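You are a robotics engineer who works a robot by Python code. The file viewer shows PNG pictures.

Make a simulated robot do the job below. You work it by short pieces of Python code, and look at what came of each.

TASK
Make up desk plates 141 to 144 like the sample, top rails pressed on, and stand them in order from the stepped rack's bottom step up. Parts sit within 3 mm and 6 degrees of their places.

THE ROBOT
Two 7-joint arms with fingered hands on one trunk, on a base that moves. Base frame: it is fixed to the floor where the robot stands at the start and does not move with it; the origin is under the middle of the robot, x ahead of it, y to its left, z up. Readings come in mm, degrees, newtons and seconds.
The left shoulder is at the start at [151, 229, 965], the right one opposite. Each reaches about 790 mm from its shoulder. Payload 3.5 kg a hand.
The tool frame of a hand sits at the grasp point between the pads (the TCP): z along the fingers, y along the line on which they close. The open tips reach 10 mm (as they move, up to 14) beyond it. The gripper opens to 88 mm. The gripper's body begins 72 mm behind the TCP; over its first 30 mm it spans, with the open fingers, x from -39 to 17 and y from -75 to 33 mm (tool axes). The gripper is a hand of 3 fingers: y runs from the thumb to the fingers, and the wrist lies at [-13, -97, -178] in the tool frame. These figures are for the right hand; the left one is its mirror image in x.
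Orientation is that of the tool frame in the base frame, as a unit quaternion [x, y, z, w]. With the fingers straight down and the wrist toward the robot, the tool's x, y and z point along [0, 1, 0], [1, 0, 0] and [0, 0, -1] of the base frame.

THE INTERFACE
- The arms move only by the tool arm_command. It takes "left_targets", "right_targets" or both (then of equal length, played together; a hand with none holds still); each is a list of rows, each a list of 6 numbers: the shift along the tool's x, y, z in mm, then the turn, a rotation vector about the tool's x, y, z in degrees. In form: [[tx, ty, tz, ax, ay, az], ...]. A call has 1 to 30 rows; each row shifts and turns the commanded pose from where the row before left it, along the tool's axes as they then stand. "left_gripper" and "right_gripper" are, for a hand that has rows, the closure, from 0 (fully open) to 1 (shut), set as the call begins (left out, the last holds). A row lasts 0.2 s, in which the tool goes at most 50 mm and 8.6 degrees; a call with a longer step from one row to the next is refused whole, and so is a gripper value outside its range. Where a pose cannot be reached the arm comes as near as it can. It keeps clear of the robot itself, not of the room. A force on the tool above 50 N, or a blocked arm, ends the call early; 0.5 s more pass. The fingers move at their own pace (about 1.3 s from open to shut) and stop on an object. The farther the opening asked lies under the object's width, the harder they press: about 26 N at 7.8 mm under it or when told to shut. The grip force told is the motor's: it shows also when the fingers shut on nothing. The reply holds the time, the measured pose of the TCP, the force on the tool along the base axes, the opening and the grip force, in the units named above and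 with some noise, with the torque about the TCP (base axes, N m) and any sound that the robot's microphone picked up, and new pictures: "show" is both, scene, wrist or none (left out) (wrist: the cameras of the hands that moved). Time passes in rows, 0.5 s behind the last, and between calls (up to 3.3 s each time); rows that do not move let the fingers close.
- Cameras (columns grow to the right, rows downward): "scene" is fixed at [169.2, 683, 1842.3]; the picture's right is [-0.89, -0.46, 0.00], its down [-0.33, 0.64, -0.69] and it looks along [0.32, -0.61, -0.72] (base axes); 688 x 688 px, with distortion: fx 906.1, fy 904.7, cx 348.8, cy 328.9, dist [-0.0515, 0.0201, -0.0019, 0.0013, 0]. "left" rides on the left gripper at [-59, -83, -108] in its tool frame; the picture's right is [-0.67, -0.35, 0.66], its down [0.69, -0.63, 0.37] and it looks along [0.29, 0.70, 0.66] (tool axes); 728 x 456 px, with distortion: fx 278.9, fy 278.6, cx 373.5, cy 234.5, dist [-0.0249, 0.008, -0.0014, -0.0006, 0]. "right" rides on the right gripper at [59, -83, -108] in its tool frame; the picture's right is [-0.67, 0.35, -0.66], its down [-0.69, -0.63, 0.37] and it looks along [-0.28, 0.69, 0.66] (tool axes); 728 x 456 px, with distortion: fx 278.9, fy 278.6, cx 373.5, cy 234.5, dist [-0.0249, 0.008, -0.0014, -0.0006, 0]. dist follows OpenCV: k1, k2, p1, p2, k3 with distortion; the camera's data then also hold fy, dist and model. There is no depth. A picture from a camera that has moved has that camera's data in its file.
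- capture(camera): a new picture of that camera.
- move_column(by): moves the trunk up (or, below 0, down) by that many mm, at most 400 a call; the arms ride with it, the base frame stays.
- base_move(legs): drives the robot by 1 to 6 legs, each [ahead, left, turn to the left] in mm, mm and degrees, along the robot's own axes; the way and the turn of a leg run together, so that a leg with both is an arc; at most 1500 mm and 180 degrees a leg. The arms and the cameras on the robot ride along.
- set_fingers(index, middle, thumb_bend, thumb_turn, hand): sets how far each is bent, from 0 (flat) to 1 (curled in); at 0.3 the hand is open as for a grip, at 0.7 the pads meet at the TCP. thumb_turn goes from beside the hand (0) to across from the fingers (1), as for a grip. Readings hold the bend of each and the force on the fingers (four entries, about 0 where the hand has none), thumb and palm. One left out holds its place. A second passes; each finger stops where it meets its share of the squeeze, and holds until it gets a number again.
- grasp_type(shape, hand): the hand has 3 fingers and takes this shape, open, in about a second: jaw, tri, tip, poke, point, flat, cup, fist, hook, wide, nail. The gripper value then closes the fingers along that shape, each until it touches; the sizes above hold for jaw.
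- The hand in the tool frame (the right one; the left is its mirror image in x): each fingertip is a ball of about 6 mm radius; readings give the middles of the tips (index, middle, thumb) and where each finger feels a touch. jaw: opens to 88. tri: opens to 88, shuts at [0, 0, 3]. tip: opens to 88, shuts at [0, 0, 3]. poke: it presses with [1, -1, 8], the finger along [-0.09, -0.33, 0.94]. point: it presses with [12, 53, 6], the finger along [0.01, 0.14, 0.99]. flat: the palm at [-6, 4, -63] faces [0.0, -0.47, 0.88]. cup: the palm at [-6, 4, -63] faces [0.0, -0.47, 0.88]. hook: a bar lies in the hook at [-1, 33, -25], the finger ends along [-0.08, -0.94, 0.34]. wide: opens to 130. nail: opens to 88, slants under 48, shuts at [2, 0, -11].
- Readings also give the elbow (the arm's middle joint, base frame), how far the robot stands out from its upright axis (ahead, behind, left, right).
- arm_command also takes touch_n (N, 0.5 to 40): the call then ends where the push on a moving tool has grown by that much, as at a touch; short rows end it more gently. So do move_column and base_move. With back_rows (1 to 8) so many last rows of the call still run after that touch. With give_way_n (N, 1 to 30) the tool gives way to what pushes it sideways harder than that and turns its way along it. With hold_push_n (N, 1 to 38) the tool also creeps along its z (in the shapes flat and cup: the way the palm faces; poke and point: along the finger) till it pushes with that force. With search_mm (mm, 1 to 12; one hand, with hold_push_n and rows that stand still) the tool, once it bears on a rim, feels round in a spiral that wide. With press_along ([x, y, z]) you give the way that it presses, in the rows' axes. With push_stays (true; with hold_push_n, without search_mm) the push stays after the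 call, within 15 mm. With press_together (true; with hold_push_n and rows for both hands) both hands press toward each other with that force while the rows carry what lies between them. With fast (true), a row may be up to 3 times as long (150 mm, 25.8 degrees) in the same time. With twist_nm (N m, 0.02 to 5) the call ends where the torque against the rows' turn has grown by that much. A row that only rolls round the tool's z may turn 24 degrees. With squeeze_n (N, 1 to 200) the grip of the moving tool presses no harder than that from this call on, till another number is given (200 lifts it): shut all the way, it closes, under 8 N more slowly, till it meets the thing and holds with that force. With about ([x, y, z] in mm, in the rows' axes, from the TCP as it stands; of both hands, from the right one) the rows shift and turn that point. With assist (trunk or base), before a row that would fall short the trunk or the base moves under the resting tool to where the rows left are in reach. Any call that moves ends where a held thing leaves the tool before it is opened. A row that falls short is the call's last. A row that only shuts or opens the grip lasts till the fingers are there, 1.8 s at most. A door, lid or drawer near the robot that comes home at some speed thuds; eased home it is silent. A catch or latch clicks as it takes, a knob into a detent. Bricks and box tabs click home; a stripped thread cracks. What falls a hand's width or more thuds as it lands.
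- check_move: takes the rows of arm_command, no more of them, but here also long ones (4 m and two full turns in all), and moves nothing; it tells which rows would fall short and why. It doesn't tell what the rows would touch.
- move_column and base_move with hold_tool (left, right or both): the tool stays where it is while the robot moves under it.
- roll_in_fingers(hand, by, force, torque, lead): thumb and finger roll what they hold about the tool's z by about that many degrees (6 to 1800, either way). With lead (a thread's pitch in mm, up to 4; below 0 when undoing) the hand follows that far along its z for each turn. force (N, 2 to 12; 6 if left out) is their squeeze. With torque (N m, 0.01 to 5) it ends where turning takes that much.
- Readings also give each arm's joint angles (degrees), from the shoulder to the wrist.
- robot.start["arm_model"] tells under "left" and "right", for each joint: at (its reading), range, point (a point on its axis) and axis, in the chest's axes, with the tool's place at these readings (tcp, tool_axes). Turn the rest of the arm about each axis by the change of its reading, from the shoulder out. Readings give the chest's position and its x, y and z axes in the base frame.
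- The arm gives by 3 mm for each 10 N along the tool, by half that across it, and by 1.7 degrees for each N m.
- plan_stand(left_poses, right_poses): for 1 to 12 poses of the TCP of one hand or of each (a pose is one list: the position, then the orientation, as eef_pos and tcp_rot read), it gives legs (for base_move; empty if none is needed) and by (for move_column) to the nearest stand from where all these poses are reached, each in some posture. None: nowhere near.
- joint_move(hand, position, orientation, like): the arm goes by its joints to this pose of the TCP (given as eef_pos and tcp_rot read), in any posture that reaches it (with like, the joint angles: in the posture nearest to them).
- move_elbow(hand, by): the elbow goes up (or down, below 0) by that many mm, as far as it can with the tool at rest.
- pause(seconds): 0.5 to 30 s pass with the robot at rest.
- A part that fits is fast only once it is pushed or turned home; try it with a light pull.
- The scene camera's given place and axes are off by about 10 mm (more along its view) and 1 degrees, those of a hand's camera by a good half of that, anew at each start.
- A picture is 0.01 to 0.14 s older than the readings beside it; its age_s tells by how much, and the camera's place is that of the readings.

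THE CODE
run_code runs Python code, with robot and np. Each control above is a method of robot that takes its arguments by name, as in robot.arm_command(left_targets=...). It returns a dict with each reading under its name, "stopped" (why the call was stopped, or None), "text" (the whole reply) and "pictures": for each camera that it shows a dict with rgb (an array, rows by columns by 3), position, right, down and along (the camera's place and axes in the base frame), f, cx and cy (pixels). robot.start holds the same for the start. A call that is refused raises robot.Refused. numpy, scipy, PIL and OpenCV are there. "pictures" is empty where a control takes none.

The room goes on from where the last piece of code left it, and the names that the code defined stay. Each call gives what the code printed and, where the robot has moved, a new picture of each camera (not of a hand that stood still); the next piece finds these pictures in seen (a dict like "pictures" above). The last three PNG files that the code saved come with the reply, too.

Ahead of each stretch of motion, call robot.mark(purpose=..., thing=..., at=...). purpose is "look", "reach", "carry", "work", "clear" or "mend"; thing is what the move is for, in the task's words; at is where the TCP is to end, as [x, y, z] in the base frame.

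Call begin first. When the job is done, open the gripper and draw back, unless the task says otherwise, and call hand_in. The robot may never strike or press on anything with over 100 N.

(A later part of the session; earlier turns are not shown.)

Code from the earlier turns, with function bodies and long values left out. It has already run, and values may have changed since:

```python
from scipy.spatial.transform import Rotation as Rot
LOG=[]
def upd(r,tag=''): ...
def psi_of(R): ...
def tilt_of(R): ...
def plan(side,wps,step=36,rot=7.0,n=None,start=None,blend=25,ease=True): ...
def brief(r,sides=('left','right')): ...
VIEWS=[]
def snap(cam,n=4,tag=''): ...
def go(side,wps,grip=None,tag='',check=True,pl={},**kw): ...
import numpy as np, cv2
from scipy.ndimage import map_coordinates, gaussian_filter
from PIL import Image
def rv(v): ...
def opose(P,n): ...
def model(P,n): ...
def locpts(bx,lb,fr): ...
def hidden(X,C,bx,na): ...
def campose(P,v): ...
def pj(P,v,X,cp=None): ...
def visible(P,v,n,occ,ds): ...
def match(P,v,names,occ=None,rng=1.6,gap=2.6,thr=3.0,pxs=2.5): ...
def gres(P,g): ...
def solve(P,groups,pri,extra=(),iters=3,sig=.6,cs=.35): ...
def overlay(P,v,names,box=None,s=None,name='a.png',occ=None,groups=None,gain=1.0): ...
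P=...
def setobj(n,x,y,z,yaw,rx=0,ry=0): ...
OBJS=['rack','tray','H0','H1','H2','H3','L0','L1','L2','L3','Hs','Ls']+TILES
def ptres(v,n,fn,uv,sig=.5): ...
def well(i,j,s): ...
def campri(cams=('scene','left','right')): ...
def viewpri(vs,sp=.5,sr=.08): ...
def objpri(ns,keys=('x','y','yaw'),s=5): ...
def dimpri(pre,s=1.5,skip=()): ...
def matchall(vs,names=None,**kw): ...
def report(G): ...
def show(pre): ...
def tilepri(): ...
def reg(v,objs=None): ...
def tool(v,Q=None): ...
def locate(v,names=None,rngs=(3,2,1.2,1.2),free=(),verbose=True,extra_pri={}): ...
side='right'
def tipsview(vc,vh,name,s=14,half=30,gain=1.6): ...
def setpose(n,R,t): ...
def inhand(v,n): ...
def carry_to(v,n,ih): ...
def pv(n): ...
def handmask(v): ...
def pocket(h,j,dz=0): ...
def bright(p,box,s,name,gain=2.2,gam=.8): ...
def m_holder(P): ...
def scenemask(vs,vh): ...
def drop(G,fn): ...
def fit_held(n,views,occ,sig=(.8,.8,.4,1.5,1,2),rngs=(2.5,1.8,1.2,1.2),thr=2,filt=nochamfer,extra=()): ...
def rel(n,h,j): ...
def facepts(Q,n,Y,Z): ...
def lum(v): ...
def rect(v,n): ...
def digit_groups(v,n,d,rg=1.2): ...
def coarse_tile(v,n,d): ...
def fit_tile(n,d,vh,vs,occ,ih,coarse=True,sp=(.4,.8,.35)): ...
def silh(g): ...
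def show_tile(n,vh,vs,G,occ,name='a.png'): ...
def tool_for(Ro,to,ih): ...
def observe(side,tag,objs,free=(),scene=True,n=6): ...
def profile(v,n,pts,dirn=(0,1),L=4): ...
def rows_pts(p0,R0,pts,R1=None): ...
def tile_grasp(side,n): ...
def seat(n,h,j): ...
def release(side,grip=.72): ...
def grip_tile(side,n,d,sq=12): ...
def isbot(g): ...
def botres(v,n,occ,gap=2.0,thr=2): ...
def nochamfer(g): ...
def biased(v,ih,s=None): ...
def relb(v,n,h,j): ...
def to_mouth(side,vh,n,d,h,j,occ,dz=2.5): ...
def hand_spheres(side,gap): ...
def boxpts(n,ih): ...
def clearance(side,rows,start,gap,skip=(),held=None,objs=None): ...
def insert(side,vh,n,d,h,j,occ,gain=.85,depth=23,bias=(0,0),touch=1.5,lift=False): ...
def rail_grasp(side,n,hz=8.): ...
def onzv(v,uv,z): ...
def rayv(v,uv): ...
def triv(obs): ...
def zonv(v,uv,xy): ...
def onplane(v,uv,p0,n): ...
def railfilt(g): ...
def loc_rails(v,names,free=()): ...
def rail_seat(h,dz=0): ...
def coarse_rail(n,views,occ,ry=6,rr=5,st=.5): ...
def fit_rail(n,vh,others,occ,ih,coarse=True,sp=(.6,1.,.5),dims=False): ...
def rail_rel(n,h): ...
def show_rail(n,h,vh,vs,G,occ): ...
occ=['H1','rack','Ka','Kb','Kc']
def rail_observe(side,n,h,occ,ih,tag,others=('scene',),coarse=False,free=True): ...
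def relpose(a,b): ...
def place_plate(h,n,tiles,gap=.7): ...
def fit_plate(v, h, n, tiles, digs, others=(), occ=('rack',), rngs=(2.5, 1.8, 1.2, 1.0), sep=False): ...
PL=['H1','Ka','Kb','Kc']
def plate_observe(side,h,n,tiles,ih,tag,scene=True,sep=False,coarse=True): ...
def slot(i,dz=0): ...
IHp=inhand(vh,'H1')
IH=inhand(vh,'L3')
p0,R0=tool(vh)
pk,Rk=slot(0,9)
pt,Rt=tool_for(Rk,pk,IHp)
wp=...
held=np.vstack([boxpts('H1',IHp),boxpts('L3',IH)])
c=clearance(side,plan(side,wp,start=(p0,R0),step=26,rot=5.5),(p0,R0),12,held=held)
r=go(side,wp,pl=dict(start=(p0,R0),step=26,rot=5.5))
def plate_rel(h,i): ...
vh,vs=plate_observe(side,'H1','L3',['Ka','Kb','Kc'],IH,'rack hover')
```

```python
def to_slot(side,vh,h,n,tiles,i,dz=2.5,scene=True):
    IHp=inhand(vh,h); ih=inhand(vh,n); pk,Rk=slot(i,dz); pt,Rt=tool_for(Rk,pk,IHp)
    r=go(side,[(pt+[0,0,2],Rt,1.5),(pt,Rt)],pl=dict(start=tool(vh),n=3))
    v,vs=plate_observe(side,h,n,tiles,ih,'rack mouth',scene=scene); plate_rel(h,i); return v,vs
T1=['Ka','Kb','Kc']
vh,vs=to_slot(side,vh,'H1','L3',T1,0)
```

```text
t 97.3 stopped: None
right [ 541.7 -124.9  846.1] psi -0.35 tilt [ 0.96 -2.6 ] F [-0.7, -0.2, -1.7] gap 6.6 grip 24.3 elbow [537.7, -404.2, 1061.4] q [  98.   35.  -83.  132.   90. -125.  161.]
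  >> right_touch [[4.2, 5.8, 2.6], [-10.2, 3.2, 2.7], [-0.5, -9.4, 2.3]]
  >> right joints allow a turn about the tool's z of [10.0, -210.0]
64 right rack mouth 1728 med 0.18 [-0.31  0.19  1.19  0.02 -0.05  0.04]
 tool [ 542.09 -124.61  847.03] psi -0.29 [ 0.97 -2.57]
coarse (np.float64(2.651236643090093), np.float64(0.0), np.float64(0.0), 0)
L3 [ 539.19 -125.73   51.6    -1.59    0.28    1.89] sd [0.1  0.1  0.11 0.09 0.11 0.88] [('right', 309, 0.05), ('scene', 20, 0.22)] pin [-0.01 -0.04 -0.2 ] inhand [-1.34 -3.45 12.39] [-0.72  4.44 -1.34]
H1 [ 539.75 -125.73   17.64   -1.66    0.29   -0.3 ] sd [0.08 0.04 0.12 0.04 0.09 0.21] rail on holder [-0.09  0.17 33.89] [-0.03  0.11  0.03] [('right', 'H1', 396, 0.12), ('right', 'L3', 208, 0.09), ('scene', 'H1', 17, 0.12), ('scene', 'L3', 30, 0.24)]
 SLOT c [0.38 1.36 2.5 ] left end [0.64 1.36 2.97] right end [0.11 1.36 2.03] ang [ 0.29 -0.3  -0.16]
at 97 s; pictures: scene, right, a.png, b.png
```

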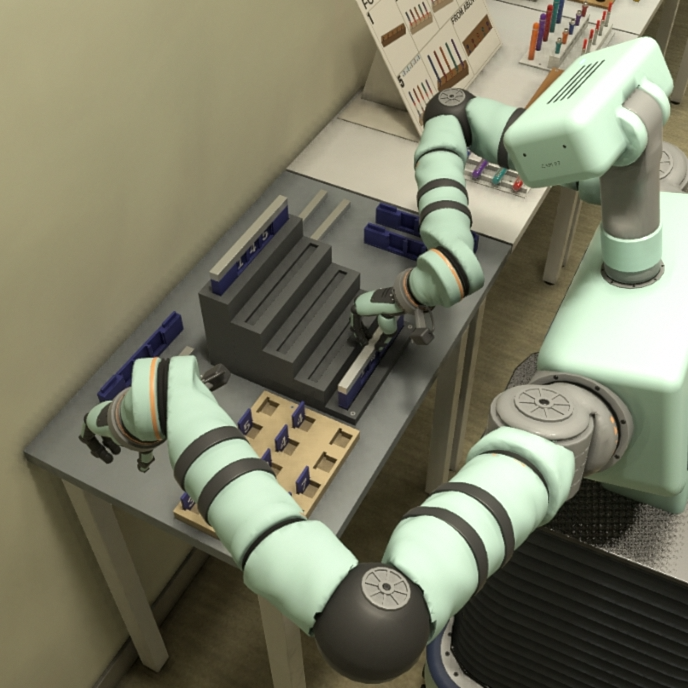

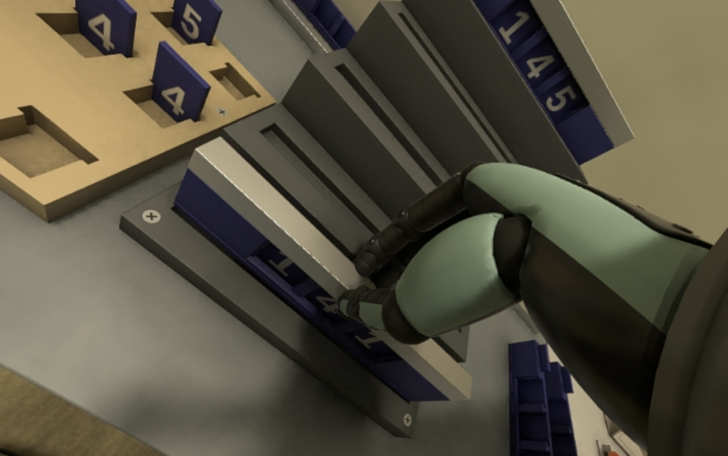

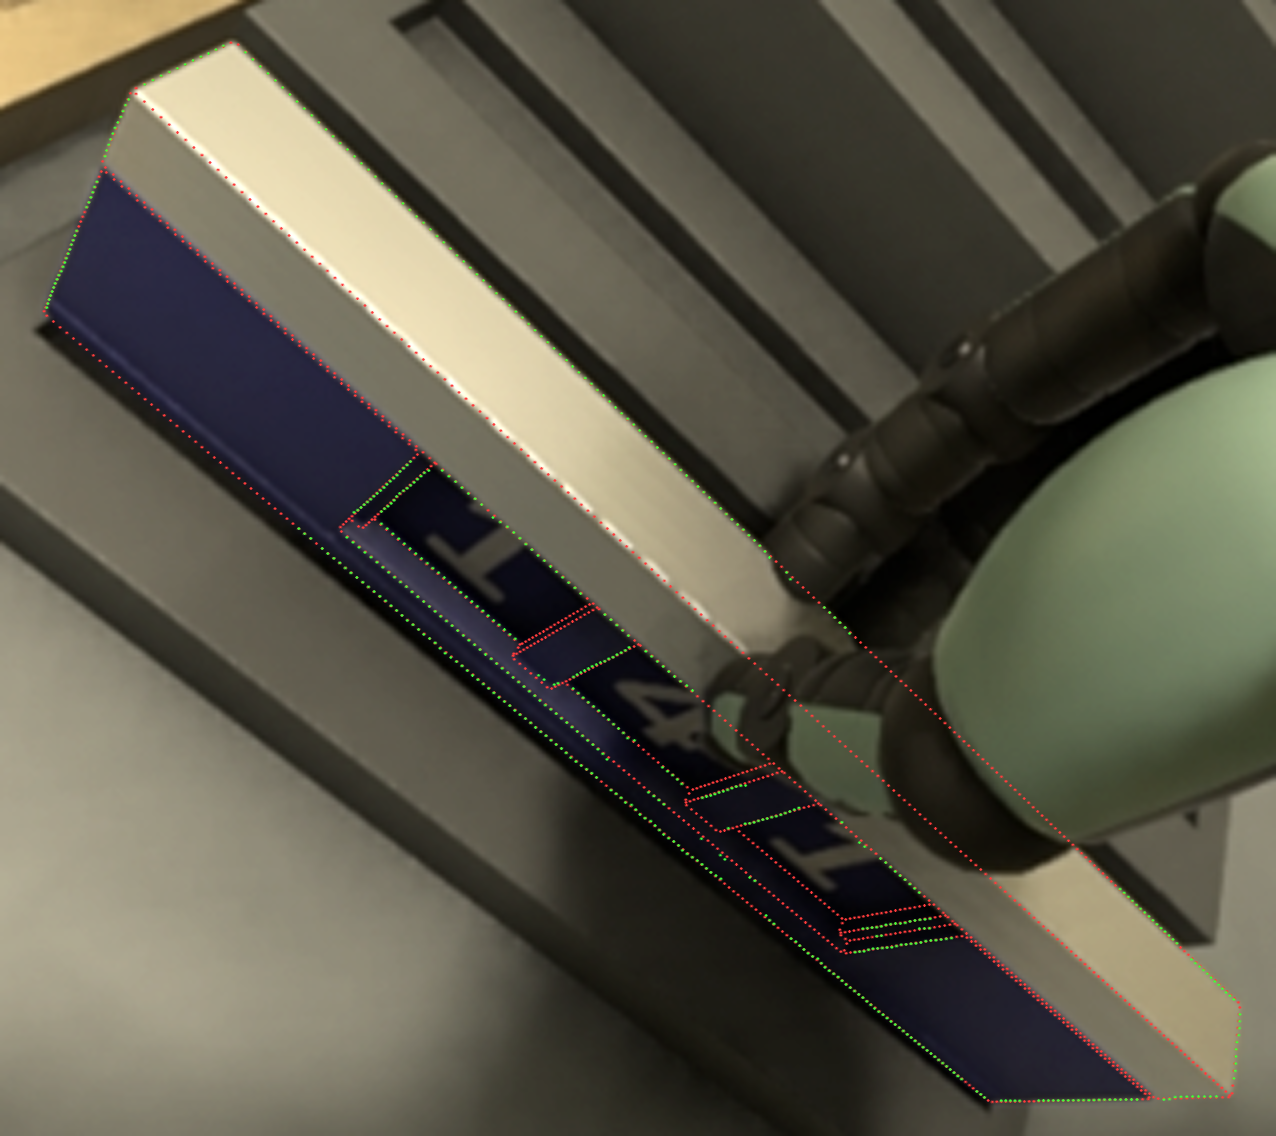

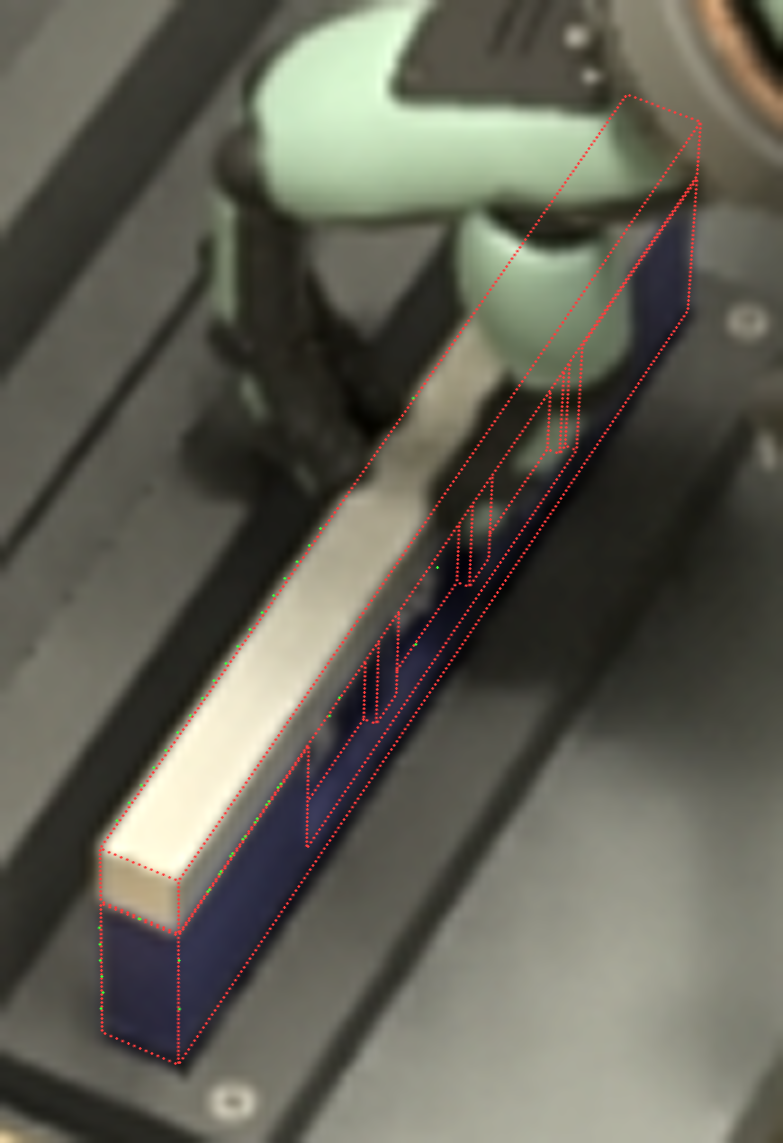

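```python
def into_slot(side,vh,h,n,tiles,i,corr,dyaw=0,scene=True,lift=0):
    ih=inhand(vh,n); p0,R0=tool(vh); c,a=plate_rel(h,i); pk,Rk=slot(i); base=p0+Rk@[corr[0],corr[1],-c[2]]
    zs=[c[2]+lift-.2]+list(np.arange(c[2]+lift-1,-9.1,-1.))
    pts=([p0+[0,0,lift]] if lift else [])+[base+[0,0,z] for z in zs]
    r=upd(robot.arm_command(**{side+'_targets':rows_pts(p0,R0,pts,rv([0,0,dyaw])@R0)},touch_n=3)); brief(r,[side])
    v,vs=plate_observe(side,h,n,tiles,ih,'rack in',scene=scene); plate_rel(h,i); return v,vs
vh,vs=into_slot(side,vh,'H1','L3',T1,0,(-.25,-.7))
```

```text
SLOT c [0.38 1.36 2.5 ] left end [0.64 1.36 2.97] right end [0.11 1.36 2.03] ang [ 0.29 -0.3  -0.16]
t 99.3 stopped: stopped in row 7 (right hand): the force on the tool changed by as much as was asked; the commanded pose now lies on the row's line, as far along as the tool got
right [ 542.1 -126.5  845.4] psi -0.26 tilt [ 0.97 -2.43] F [-0.6, -0.3, 0.2] gap 7.9 grip 23.9 elbow [538.8, -406.6, 1063.4] q [  97.   35.  -83.  132.   90. -125.  161.]
  >> right_touch [[4.4, 4.3, 2.1], [-7.7, 5.5, 2.7], [-2.1, -10.4, 1.7]]
  >> right joints allow a turn about the tool's z of [10.0, -340.0]
  >> stopped in row 7 (right hand) the force on the tool changed by as much as was asked; the commanded pose now lies on the row's line, as far along as the tool got
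66 right rack in 1647 med 0.17 [-0.16  1.22 -0.46 -0.05 -0.09 -0.01]
 tool [ 542.59 -125.59  844.99] psi -0.31 [ 0.97 -2.51]
coarse (np.float64(2.3108281987530503), np.float64(6.0), np.float64(-2.5), -0.6)
L3 [ 539.45 -127.31   49.88    5.9    -0.16    0.52] sd [0.08 0.08 0.11 0.07 0.1  0.68] [('right', 254, 0.07), ('scene', 29, 0.13)] pin [-0.54 -0.41 -0.41] inhand [-1.95 -3.66 12.06] [-1.04  3.06  6.19]
H1 [ 539.99 -127.5    16.12    5.94    0.02   -0.75] sd [0.07 0.04 0.13 0.04 0.09 0.19] rail on holder [-0.01  0.15 33.85] [-0.06  0.07  0.04] [('right', 'H1', 431, 0.11), ('right', 'L3', 184, 0.07), ('scene', 'H1', 22, 0.13), ('scene', 'L3', 18, 0.25)]
 SLOT c [ 0.67 -0.4   0.98] left end [-11.44  -1.19   1.01] right end [12.77  0.39  0.95] ang [ 0.07 -0.75  7.43]
at 99 s; pictures: scene, a.png, b.png
```

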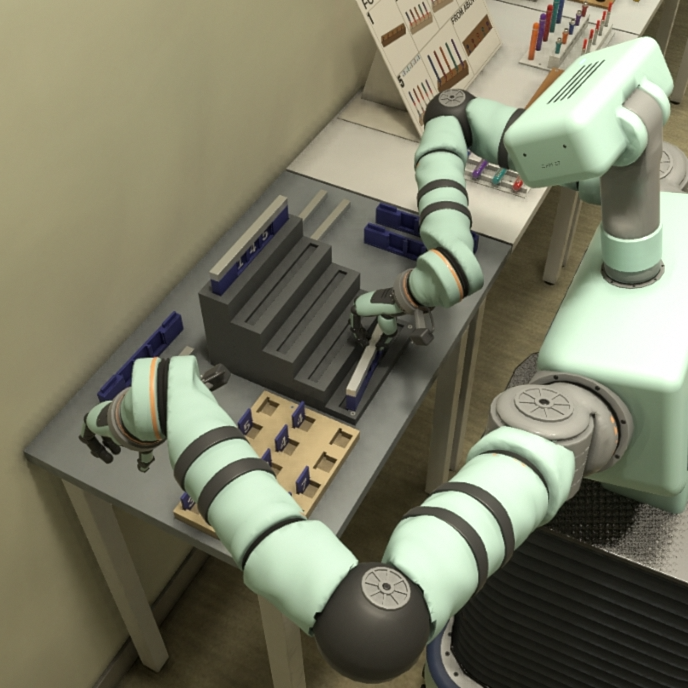

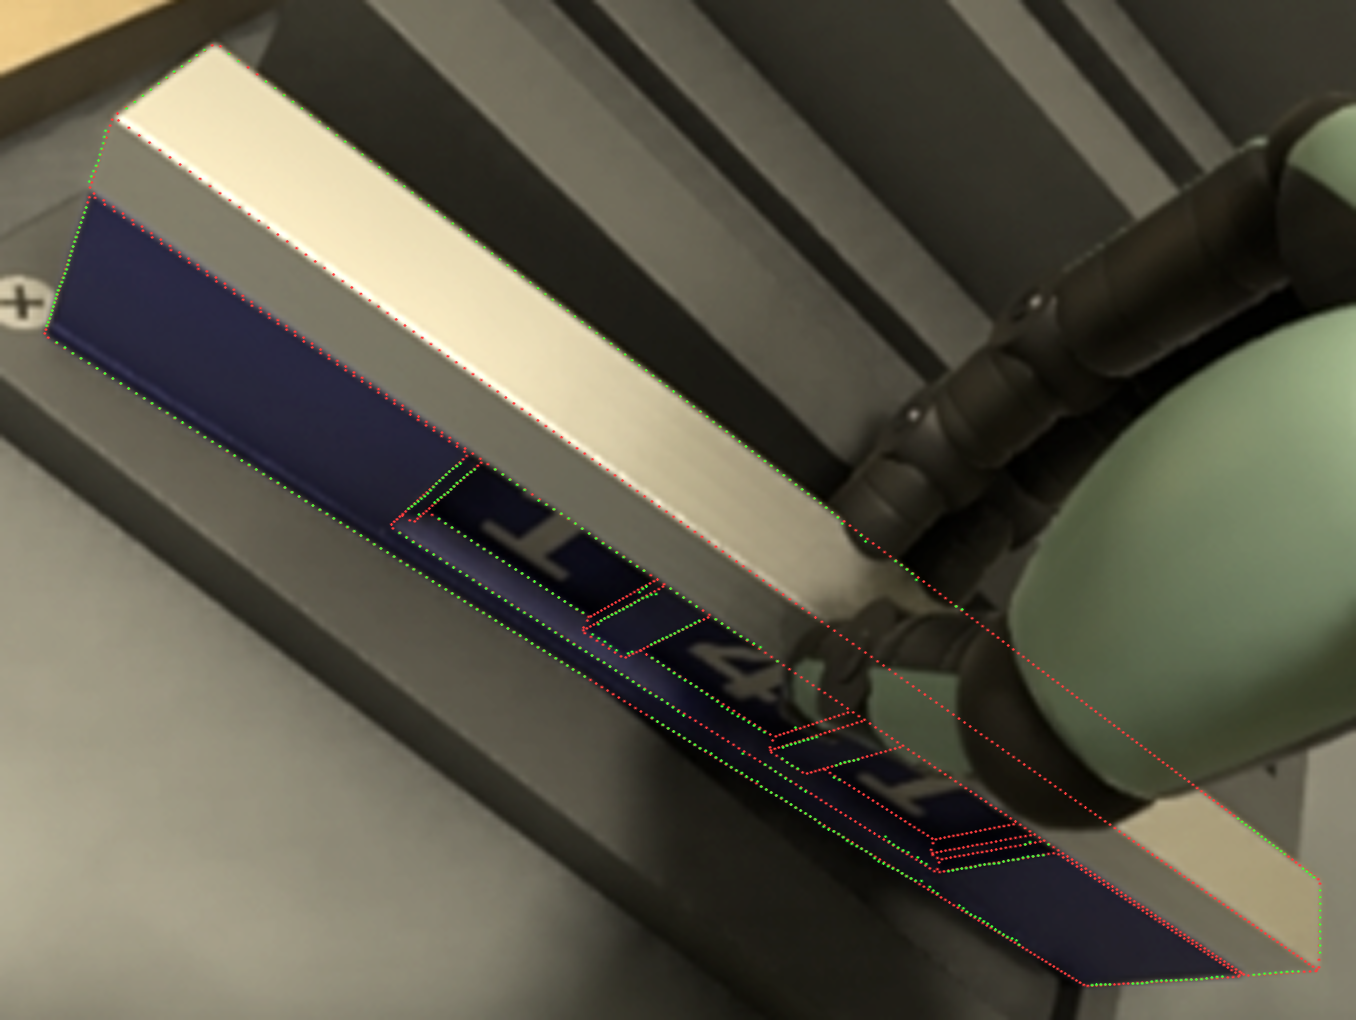

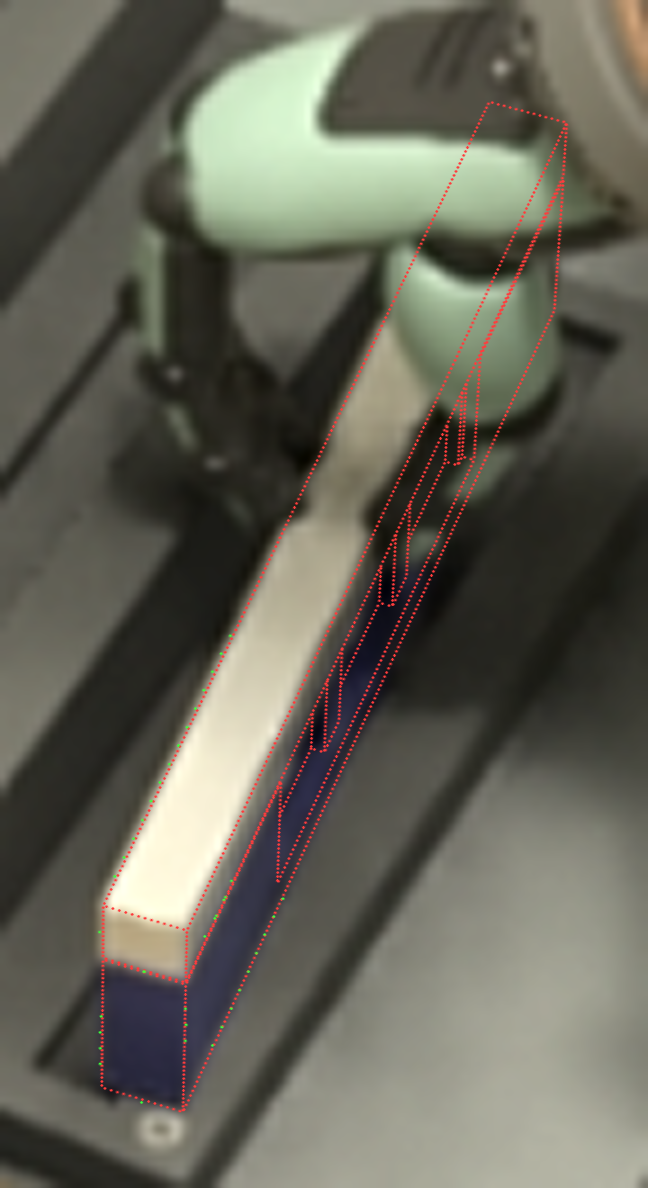

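```python
for tag,l in LOG[-10:]: print(l['clock'],l['right_bend'],l['right_finger forces'],l['right_fingertips'],l['right_finger_gap'],l['right_force'],l['right_wrist_torque'])
a=bright(VIEWS[64],(320,215,440,345),6,None,2.2); b=bright(vh,(320,215,440,345),6,None,2.2)
Image.fromarray(np.hstack([a,b])).save('a.png')
overlay(P,vh,['rack','H1'],occ=['L3','H1'],box=(110,140,290,320),s=7,gain=1.6,name='b.png');
```

```text
78.0 [0.69, 0.68, 0.63, 1.0] [7.2, 3.2, 0.0, 0.1, 10.4, 0.0] [[4.8, 8.8, 3.2], [-9.4, 9.2, 3.3], [1.3, -12.7, 2.6]] 12.0 [0.3, -0.1, 0.7] [-0.02, 0.01, -0.03]
82.7 [0.68, 0.68, 0.64, 1.0] [14.1, 7.6, 0.0, 0.1, 21.8, 0.1] [[6.4, 7.5, 3.6], [-8.5, 9.1, 2.9], [0.5, -11.8, 3.0]] 6.8 [0.5, 0.2, -1.0] [-0.02, 0.0, 0.0]
83.8 [0.68, 0.68, 0.64, 1.0] [14.1, 7.5, 0.0, 0.0, 21.7, 0.1] [[6.4, 7.5, 3.6], [-8.5, 9.1, 2.9], [0.5, -11.8, 3.0]] 6.8 [-0.4, 0.6, -0.8] [0.0, 0.02, -0.02]
84.4 [0.68, 0.68, 0.64, 1.0] [15.0, 7.2, 0.0, 0.0, 22.2, 0.0] [[4.8, 7.8, 4.0], [-8.2, 7.6, 3.4], [0.5, -11.8, 3.0]] 6.9 [-0.1, -0.1, 0.2] [0.0, -0.01, 0.0]
87.7 [0.69, 0.68, 0.64, 1.0] [15.4, 7.2, 0.0, 0.0, 22.5, 0.0] [[4.8, 7.8, 4.0], [-8.2, 7.6, 3.4], [0.5, -11.8, 3.0]] 7.2 [0.1, -0.3, 0.7] [0.01, -0.02, 0.0]
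89.8 [0.69, 0.69, 0.64, 1.0] [16.7, 8.4, 0.0, 0.0, 26.2, 0.1] [[4.8, 7.8, 4.0], [-8.2, 7.6, 3.4], [0.5, -11.8, 3.0]] 7.4 [0.6, -0.9, 15.9] [-0.09, -0.01, -0.02]
91.3 [0.69, 0.68, 0.64, 1.0] [15.6, 6.9, 0.1, 0.1, 22.5, 0.0] [[4.8, 7.8, 4.0], [-9.5, 8.2, 3.1], [0.5, -11.8, 3.0]] 7.2 [0.4, -0.5, -1.9] [0.0, -0.03, -0.04]
96.2 [0.7, 0.68, 0.64, 1.0] [15.3, 6.0, 0.1, 0.1, 21.3, 0.0] [[3.0, 8.2, 3.0], [-10.0, 8.0, 3.5], [-0.4, -13.0, 1.3]] 6.6 [-0.4, 0.0, -2.3] [0.0, 0.03, 0.02]
97.3 [0.7, 0.68, 0.64, 1.0] [15.3, 5.9, 0.1, 0.1, 21.3, 0.0] [[3.0, 8.2, 3.0], [-10.0, 8.0, 3.5], [-0.4, -13.0, 1.3]] 6.6 [-0.7, -0.2, -1.7] [-0.01, -0.02, 0.01]
99.3 [0.7, 0.68, 0.64, 1.0] [14.7, 6.5, 0.0, 0.0, 21.4, 0.0] [[4.0, 6.0, 2.6], [-7.9, 8.4, 2.2], [-2.1, -12.7, 1.8]] 7.9 [-0.6, -0.3, 0.2] [0.01, 0.05, 0.0]
at 99 s; pictures: a.png, b.png
```

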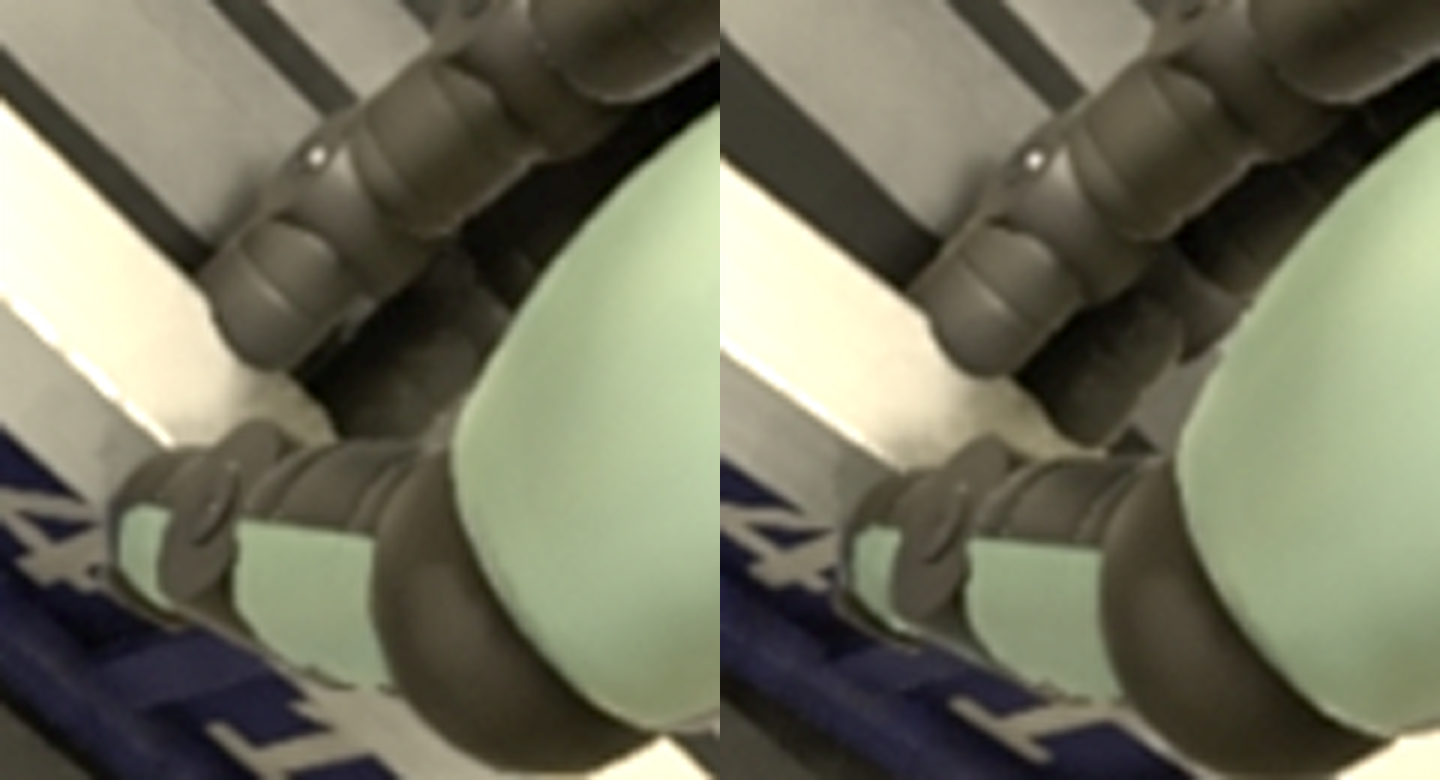

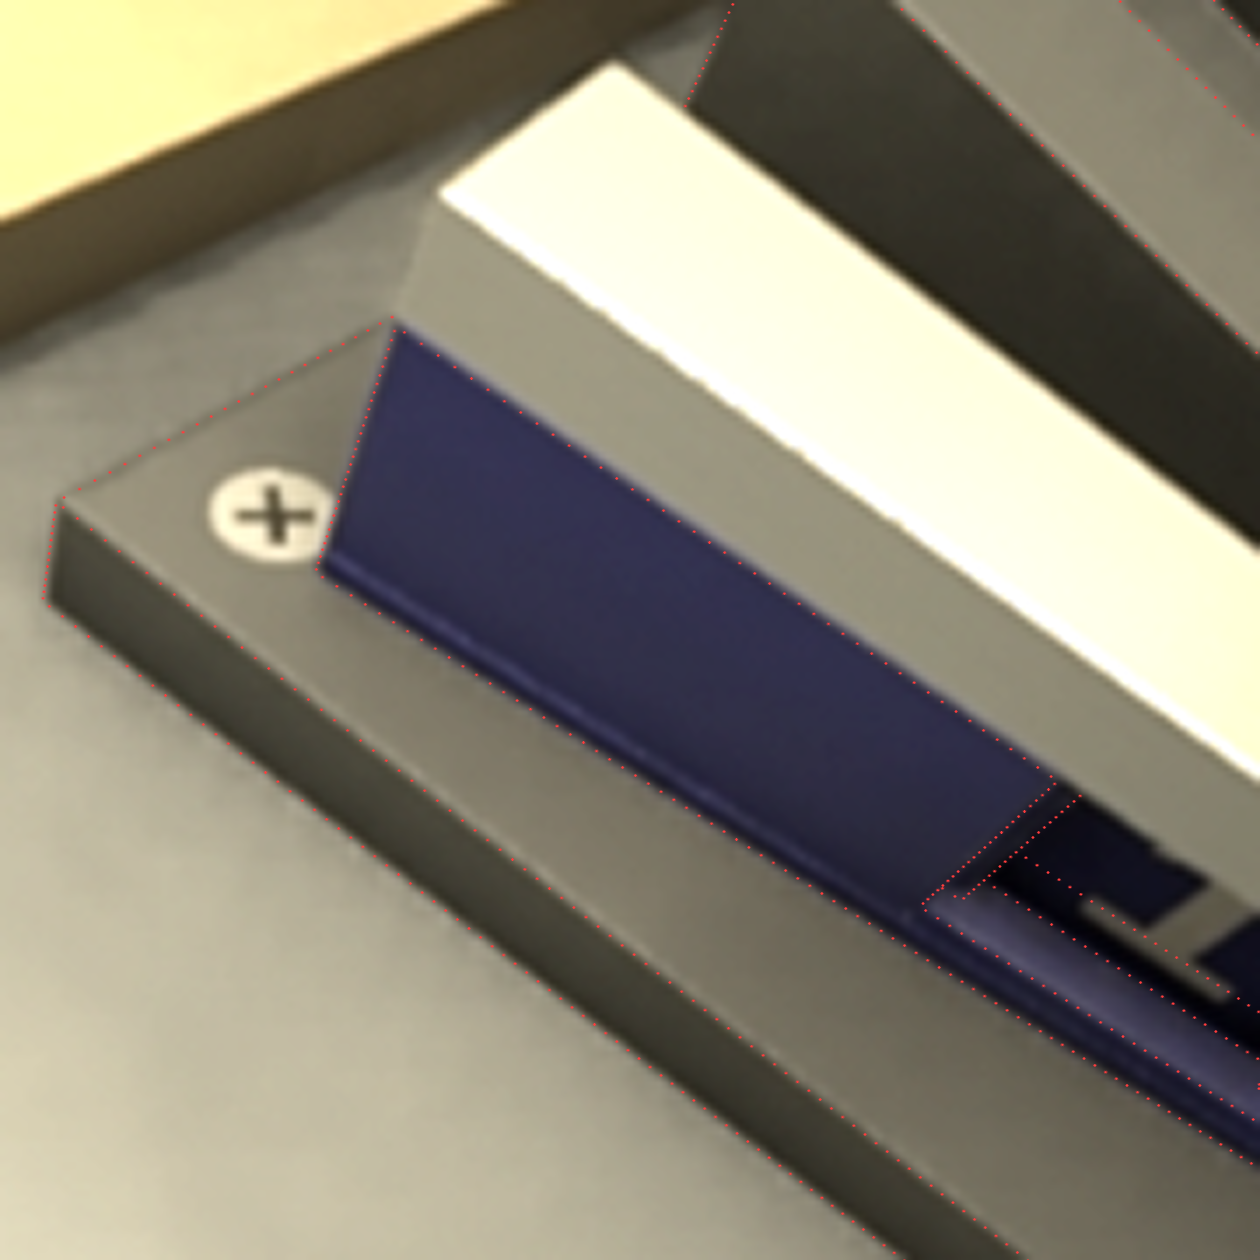

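```python
IHp=inhand(vh,'H1'); IH=inhand(vh,'L3'); p0,R0=tool(vh); pk,Rk=slot(0,3.6); pt,Rt=tool_for(Rk,pk,IHp)
robot.mark(purpose='mend',thing='desk plate 141, turned in the fingers: square it to the bottom slot',at=[float(a) for a in pt-[0,0,9]])
r=go(side,[(p0+[0,0,4.5],R0,0),(pt+[0,0,1.5],Rt,0),(pt,Rt)],pl=dict(start=(p0,R0),step=3,rot=2.2,ease=False)); print(r['right_finger forces'])
vh,vs=plate_observe(side,'H1','L3',T1,IH,'rack mouth'); plate_rel('H1',0);
```

```text
t 100.8 stopped: None
right [ 541.5 -124.5  844.9] psi -7.71 tilt [ 0.29 -1.72] F [0.1, 0.2, -1.2] gap 7.2 grip 23.8 elbow [540.5, -388.6, 1079.2] q [ 102.   33.  -86.  129.   97. -127.  171.]
  >> right_touch [[4.2, 4.0, 1.3], [-8.5, 3.3, 2.5], [2.7, -9.6, 1.5]]
  >> right joints allow a turn about the tool's z of [0.0, -210.0]
[16.3, 5.1, 0.1, 0.1, 21.5, 0.0]
68 right rack mouth 1569 med 0.17 [ 0.53 -0.14  1.16 -0.01 -0.09  0.03]
 tool [ 542.05 -125.44  846.79] psi -7.68 [ 0.31 -1.82]
coarse (np.float64(1.9662949946500738), np.float64(-6.0), np.float64(5.0), -0.6)
L3 [ 538.86 -126.49   50.59  -11.9    -0.58   -0.19] sd [0.1  0.49 0.27 0.11 0.15 1.13] [('right', 253, 0.04), ('scene', 34, 0.06)] pin [0.47 0.12 1.23] inhand [-1.59 -3.43 13.2 ] [-1.19  1.57 -4.22]
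H1 [ 540.45 -126.29   17.71  -12.01   -0.62   -3.14] sd [0.08 0.05 0.13 0.05 0.1  0.22] rail on holder [-0.02  0.17 33.81] [-0.04 -0.    0.06] [('right', 'H1', 387, 0.16), ('right', 'L3', 205, 0.07), ('scene', 'H1', 26, 0.15), ('scene', 'L3', 27, 0.22)]
 SLOT c [1.09 0.82 2.57] left end [18.19 -0.76  1.56] right end [-16.02   2.4    3.58] ang [ -0.91  -3.07 -10.51]
at 101 s; pictures: scene, right, a.png, b.png
```

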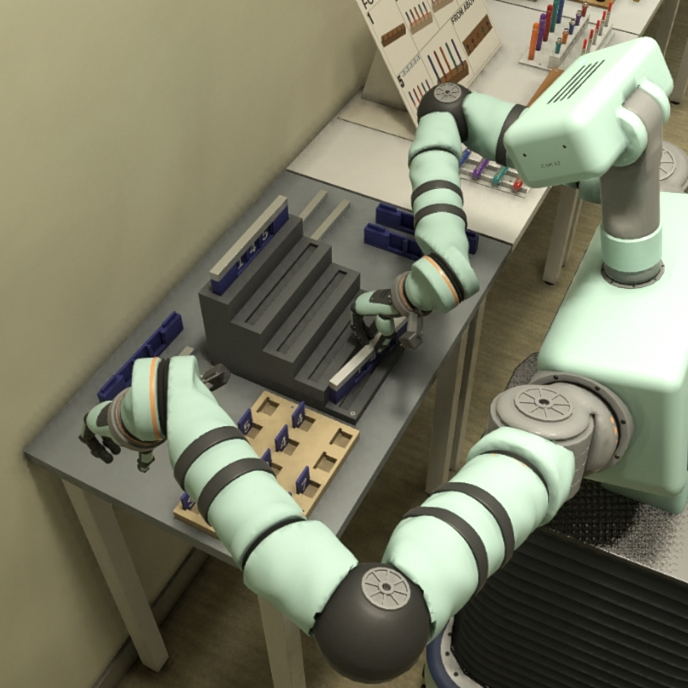

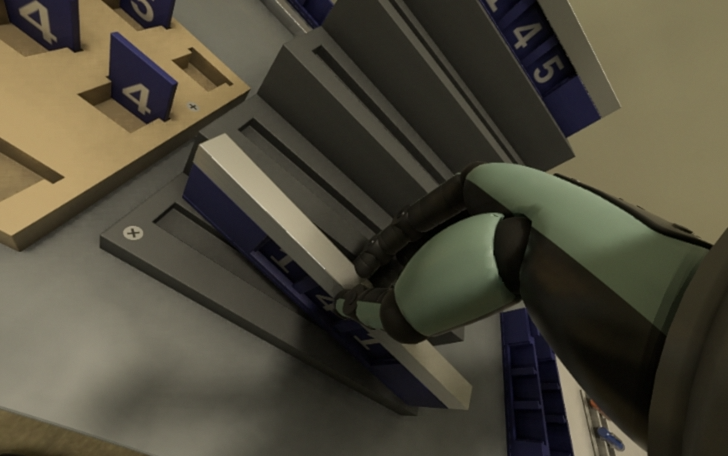

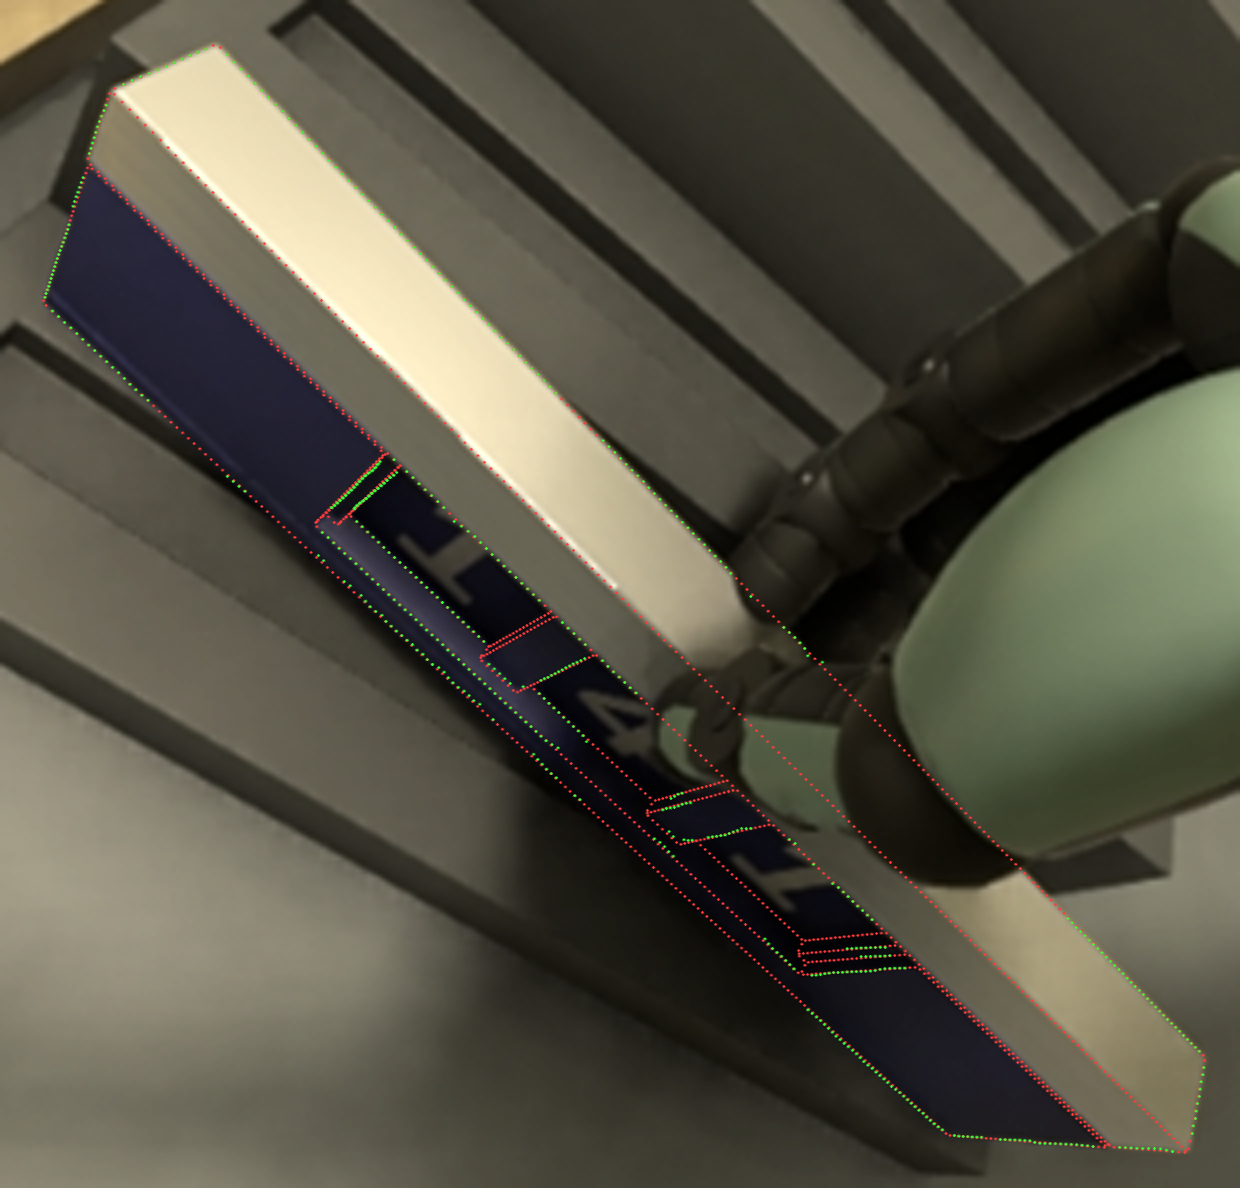

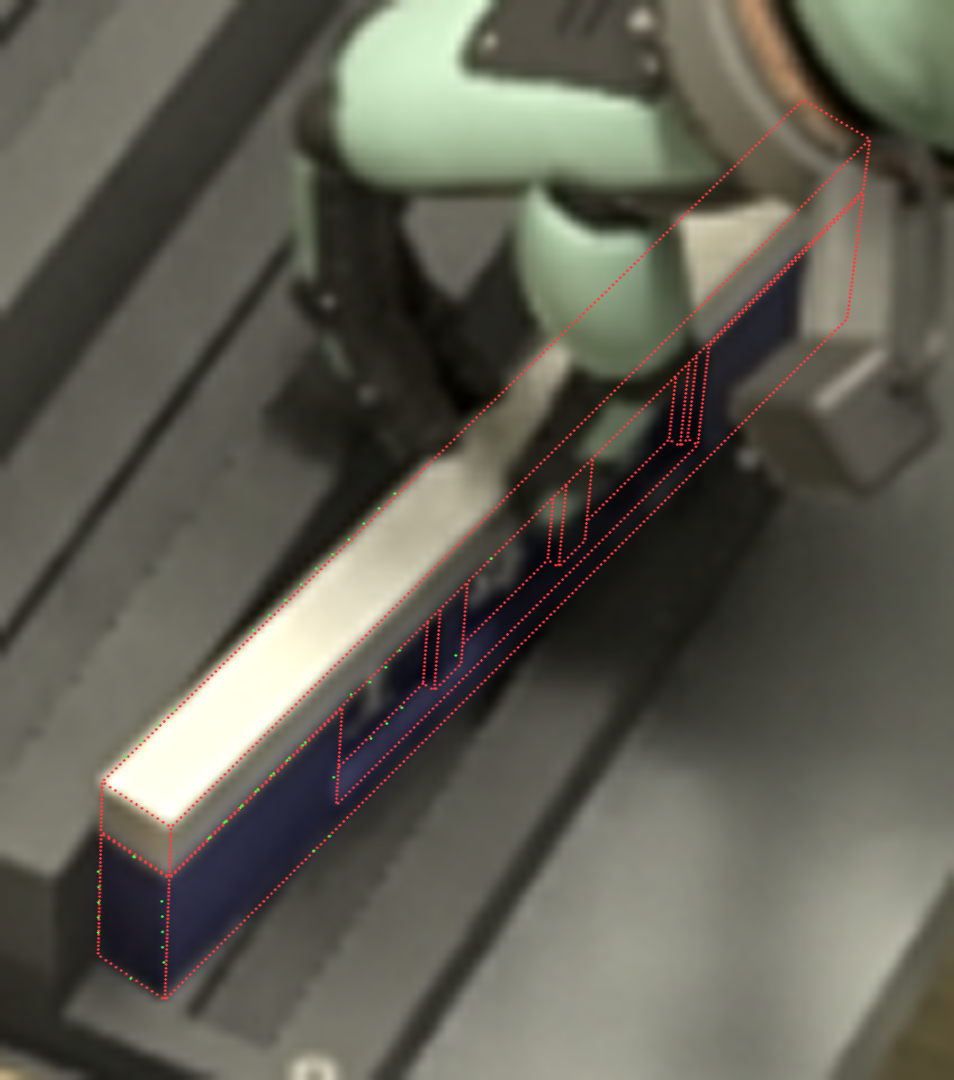

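```python
IH=inhand(vh,'L3'); p0,R0=tool(vh)
r=upd(robot.arm_command(right_targets=rows_pts(p0,R0,[p0+[-.3,0,-z] for z in(1,2,3,4,5,6)]),touch_n=2.5)); brief(r,['right']); print(r['right_finger forces'])
vh,vs=plate_observe(side,'H1','L3',T1,IH,'set down'); c,a=plate_rel('H1',0)
```

```text
t 102.3 stopped: stopped in row 5 (right hand): the force on the tool changed by as much as was asked; the commanded pose now lies on the row's line, as far along as the tool got
right [ 541.8 -125.3  844.2] psi -7.71 tilt [ 0.3  -1.56] F [0.3, 0.4, 0.0] gap 7.4 grip 23.9 elbow [542.0, -388.0, 1080.0] q [ 102.   33.  -86.  129.   97. -127.  171.]
  >> right_touch [[3.6, 3.9, 2.2], [-9.3, 3.2, 3.3], [0.2, -9.2, 2.2]]
  >> right joints allow a turn about the tool's z of [0.0, -210.0]
  >> stopped in row 5 (right hand) the force on the tool changed by as much as was asked; the commanded pose now lies on the row's line, as far along as the tool got
[16.6, 5.6, 0.1, 0.0, 22.3, 0.0]
70 right set down 1626 med 0.17 [ 0.35 -0.89  0.31 -0.   -0.19  0.04]
 tool [ 542.22 -126.37  845.05] psi -7.66 [ 0.3 -1.8]
coarse (np.float64(2.2729252931497634), np.float64(6.0), np.float64(-2.5), 0.6)
L3 [ 539.15 -127.82   49.63   -3.84    0.04    0.51] sd [0.12 0.11 0.25 0.11 0.16 1.  ] [('right', 268, 0.06), ('scene', 23, 0.42)] pin [-1.59  0.95  0.09] inhand [-1.97 -3.23 12.43] [-0.46  2.27  3.81]
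H1 [ 539.59 -128.11   16.09   -4.01   -0.03   -0.74] sd [0.08 0.04 0.14 0.04 0.09 0.22] rail on holder [-0.07  0.17 33.79] [-0.07  0.02  0.04] [('right', 'H1', 355, 0.13), ('right', 'L3', 185, 0.07), ('scene', 'H1', 29, 0.44), ('scene', 'L3', 30, 0.38)]
 SLOT c [ 0.28 -1.03  0.96] left end [ 4.4  -1.12  0.91] right end [-3.83 -0.94  1.  ] ang [-0.04 -0.74 -2.52]
at 103 s; pictures: scene, a.png, b.png
```

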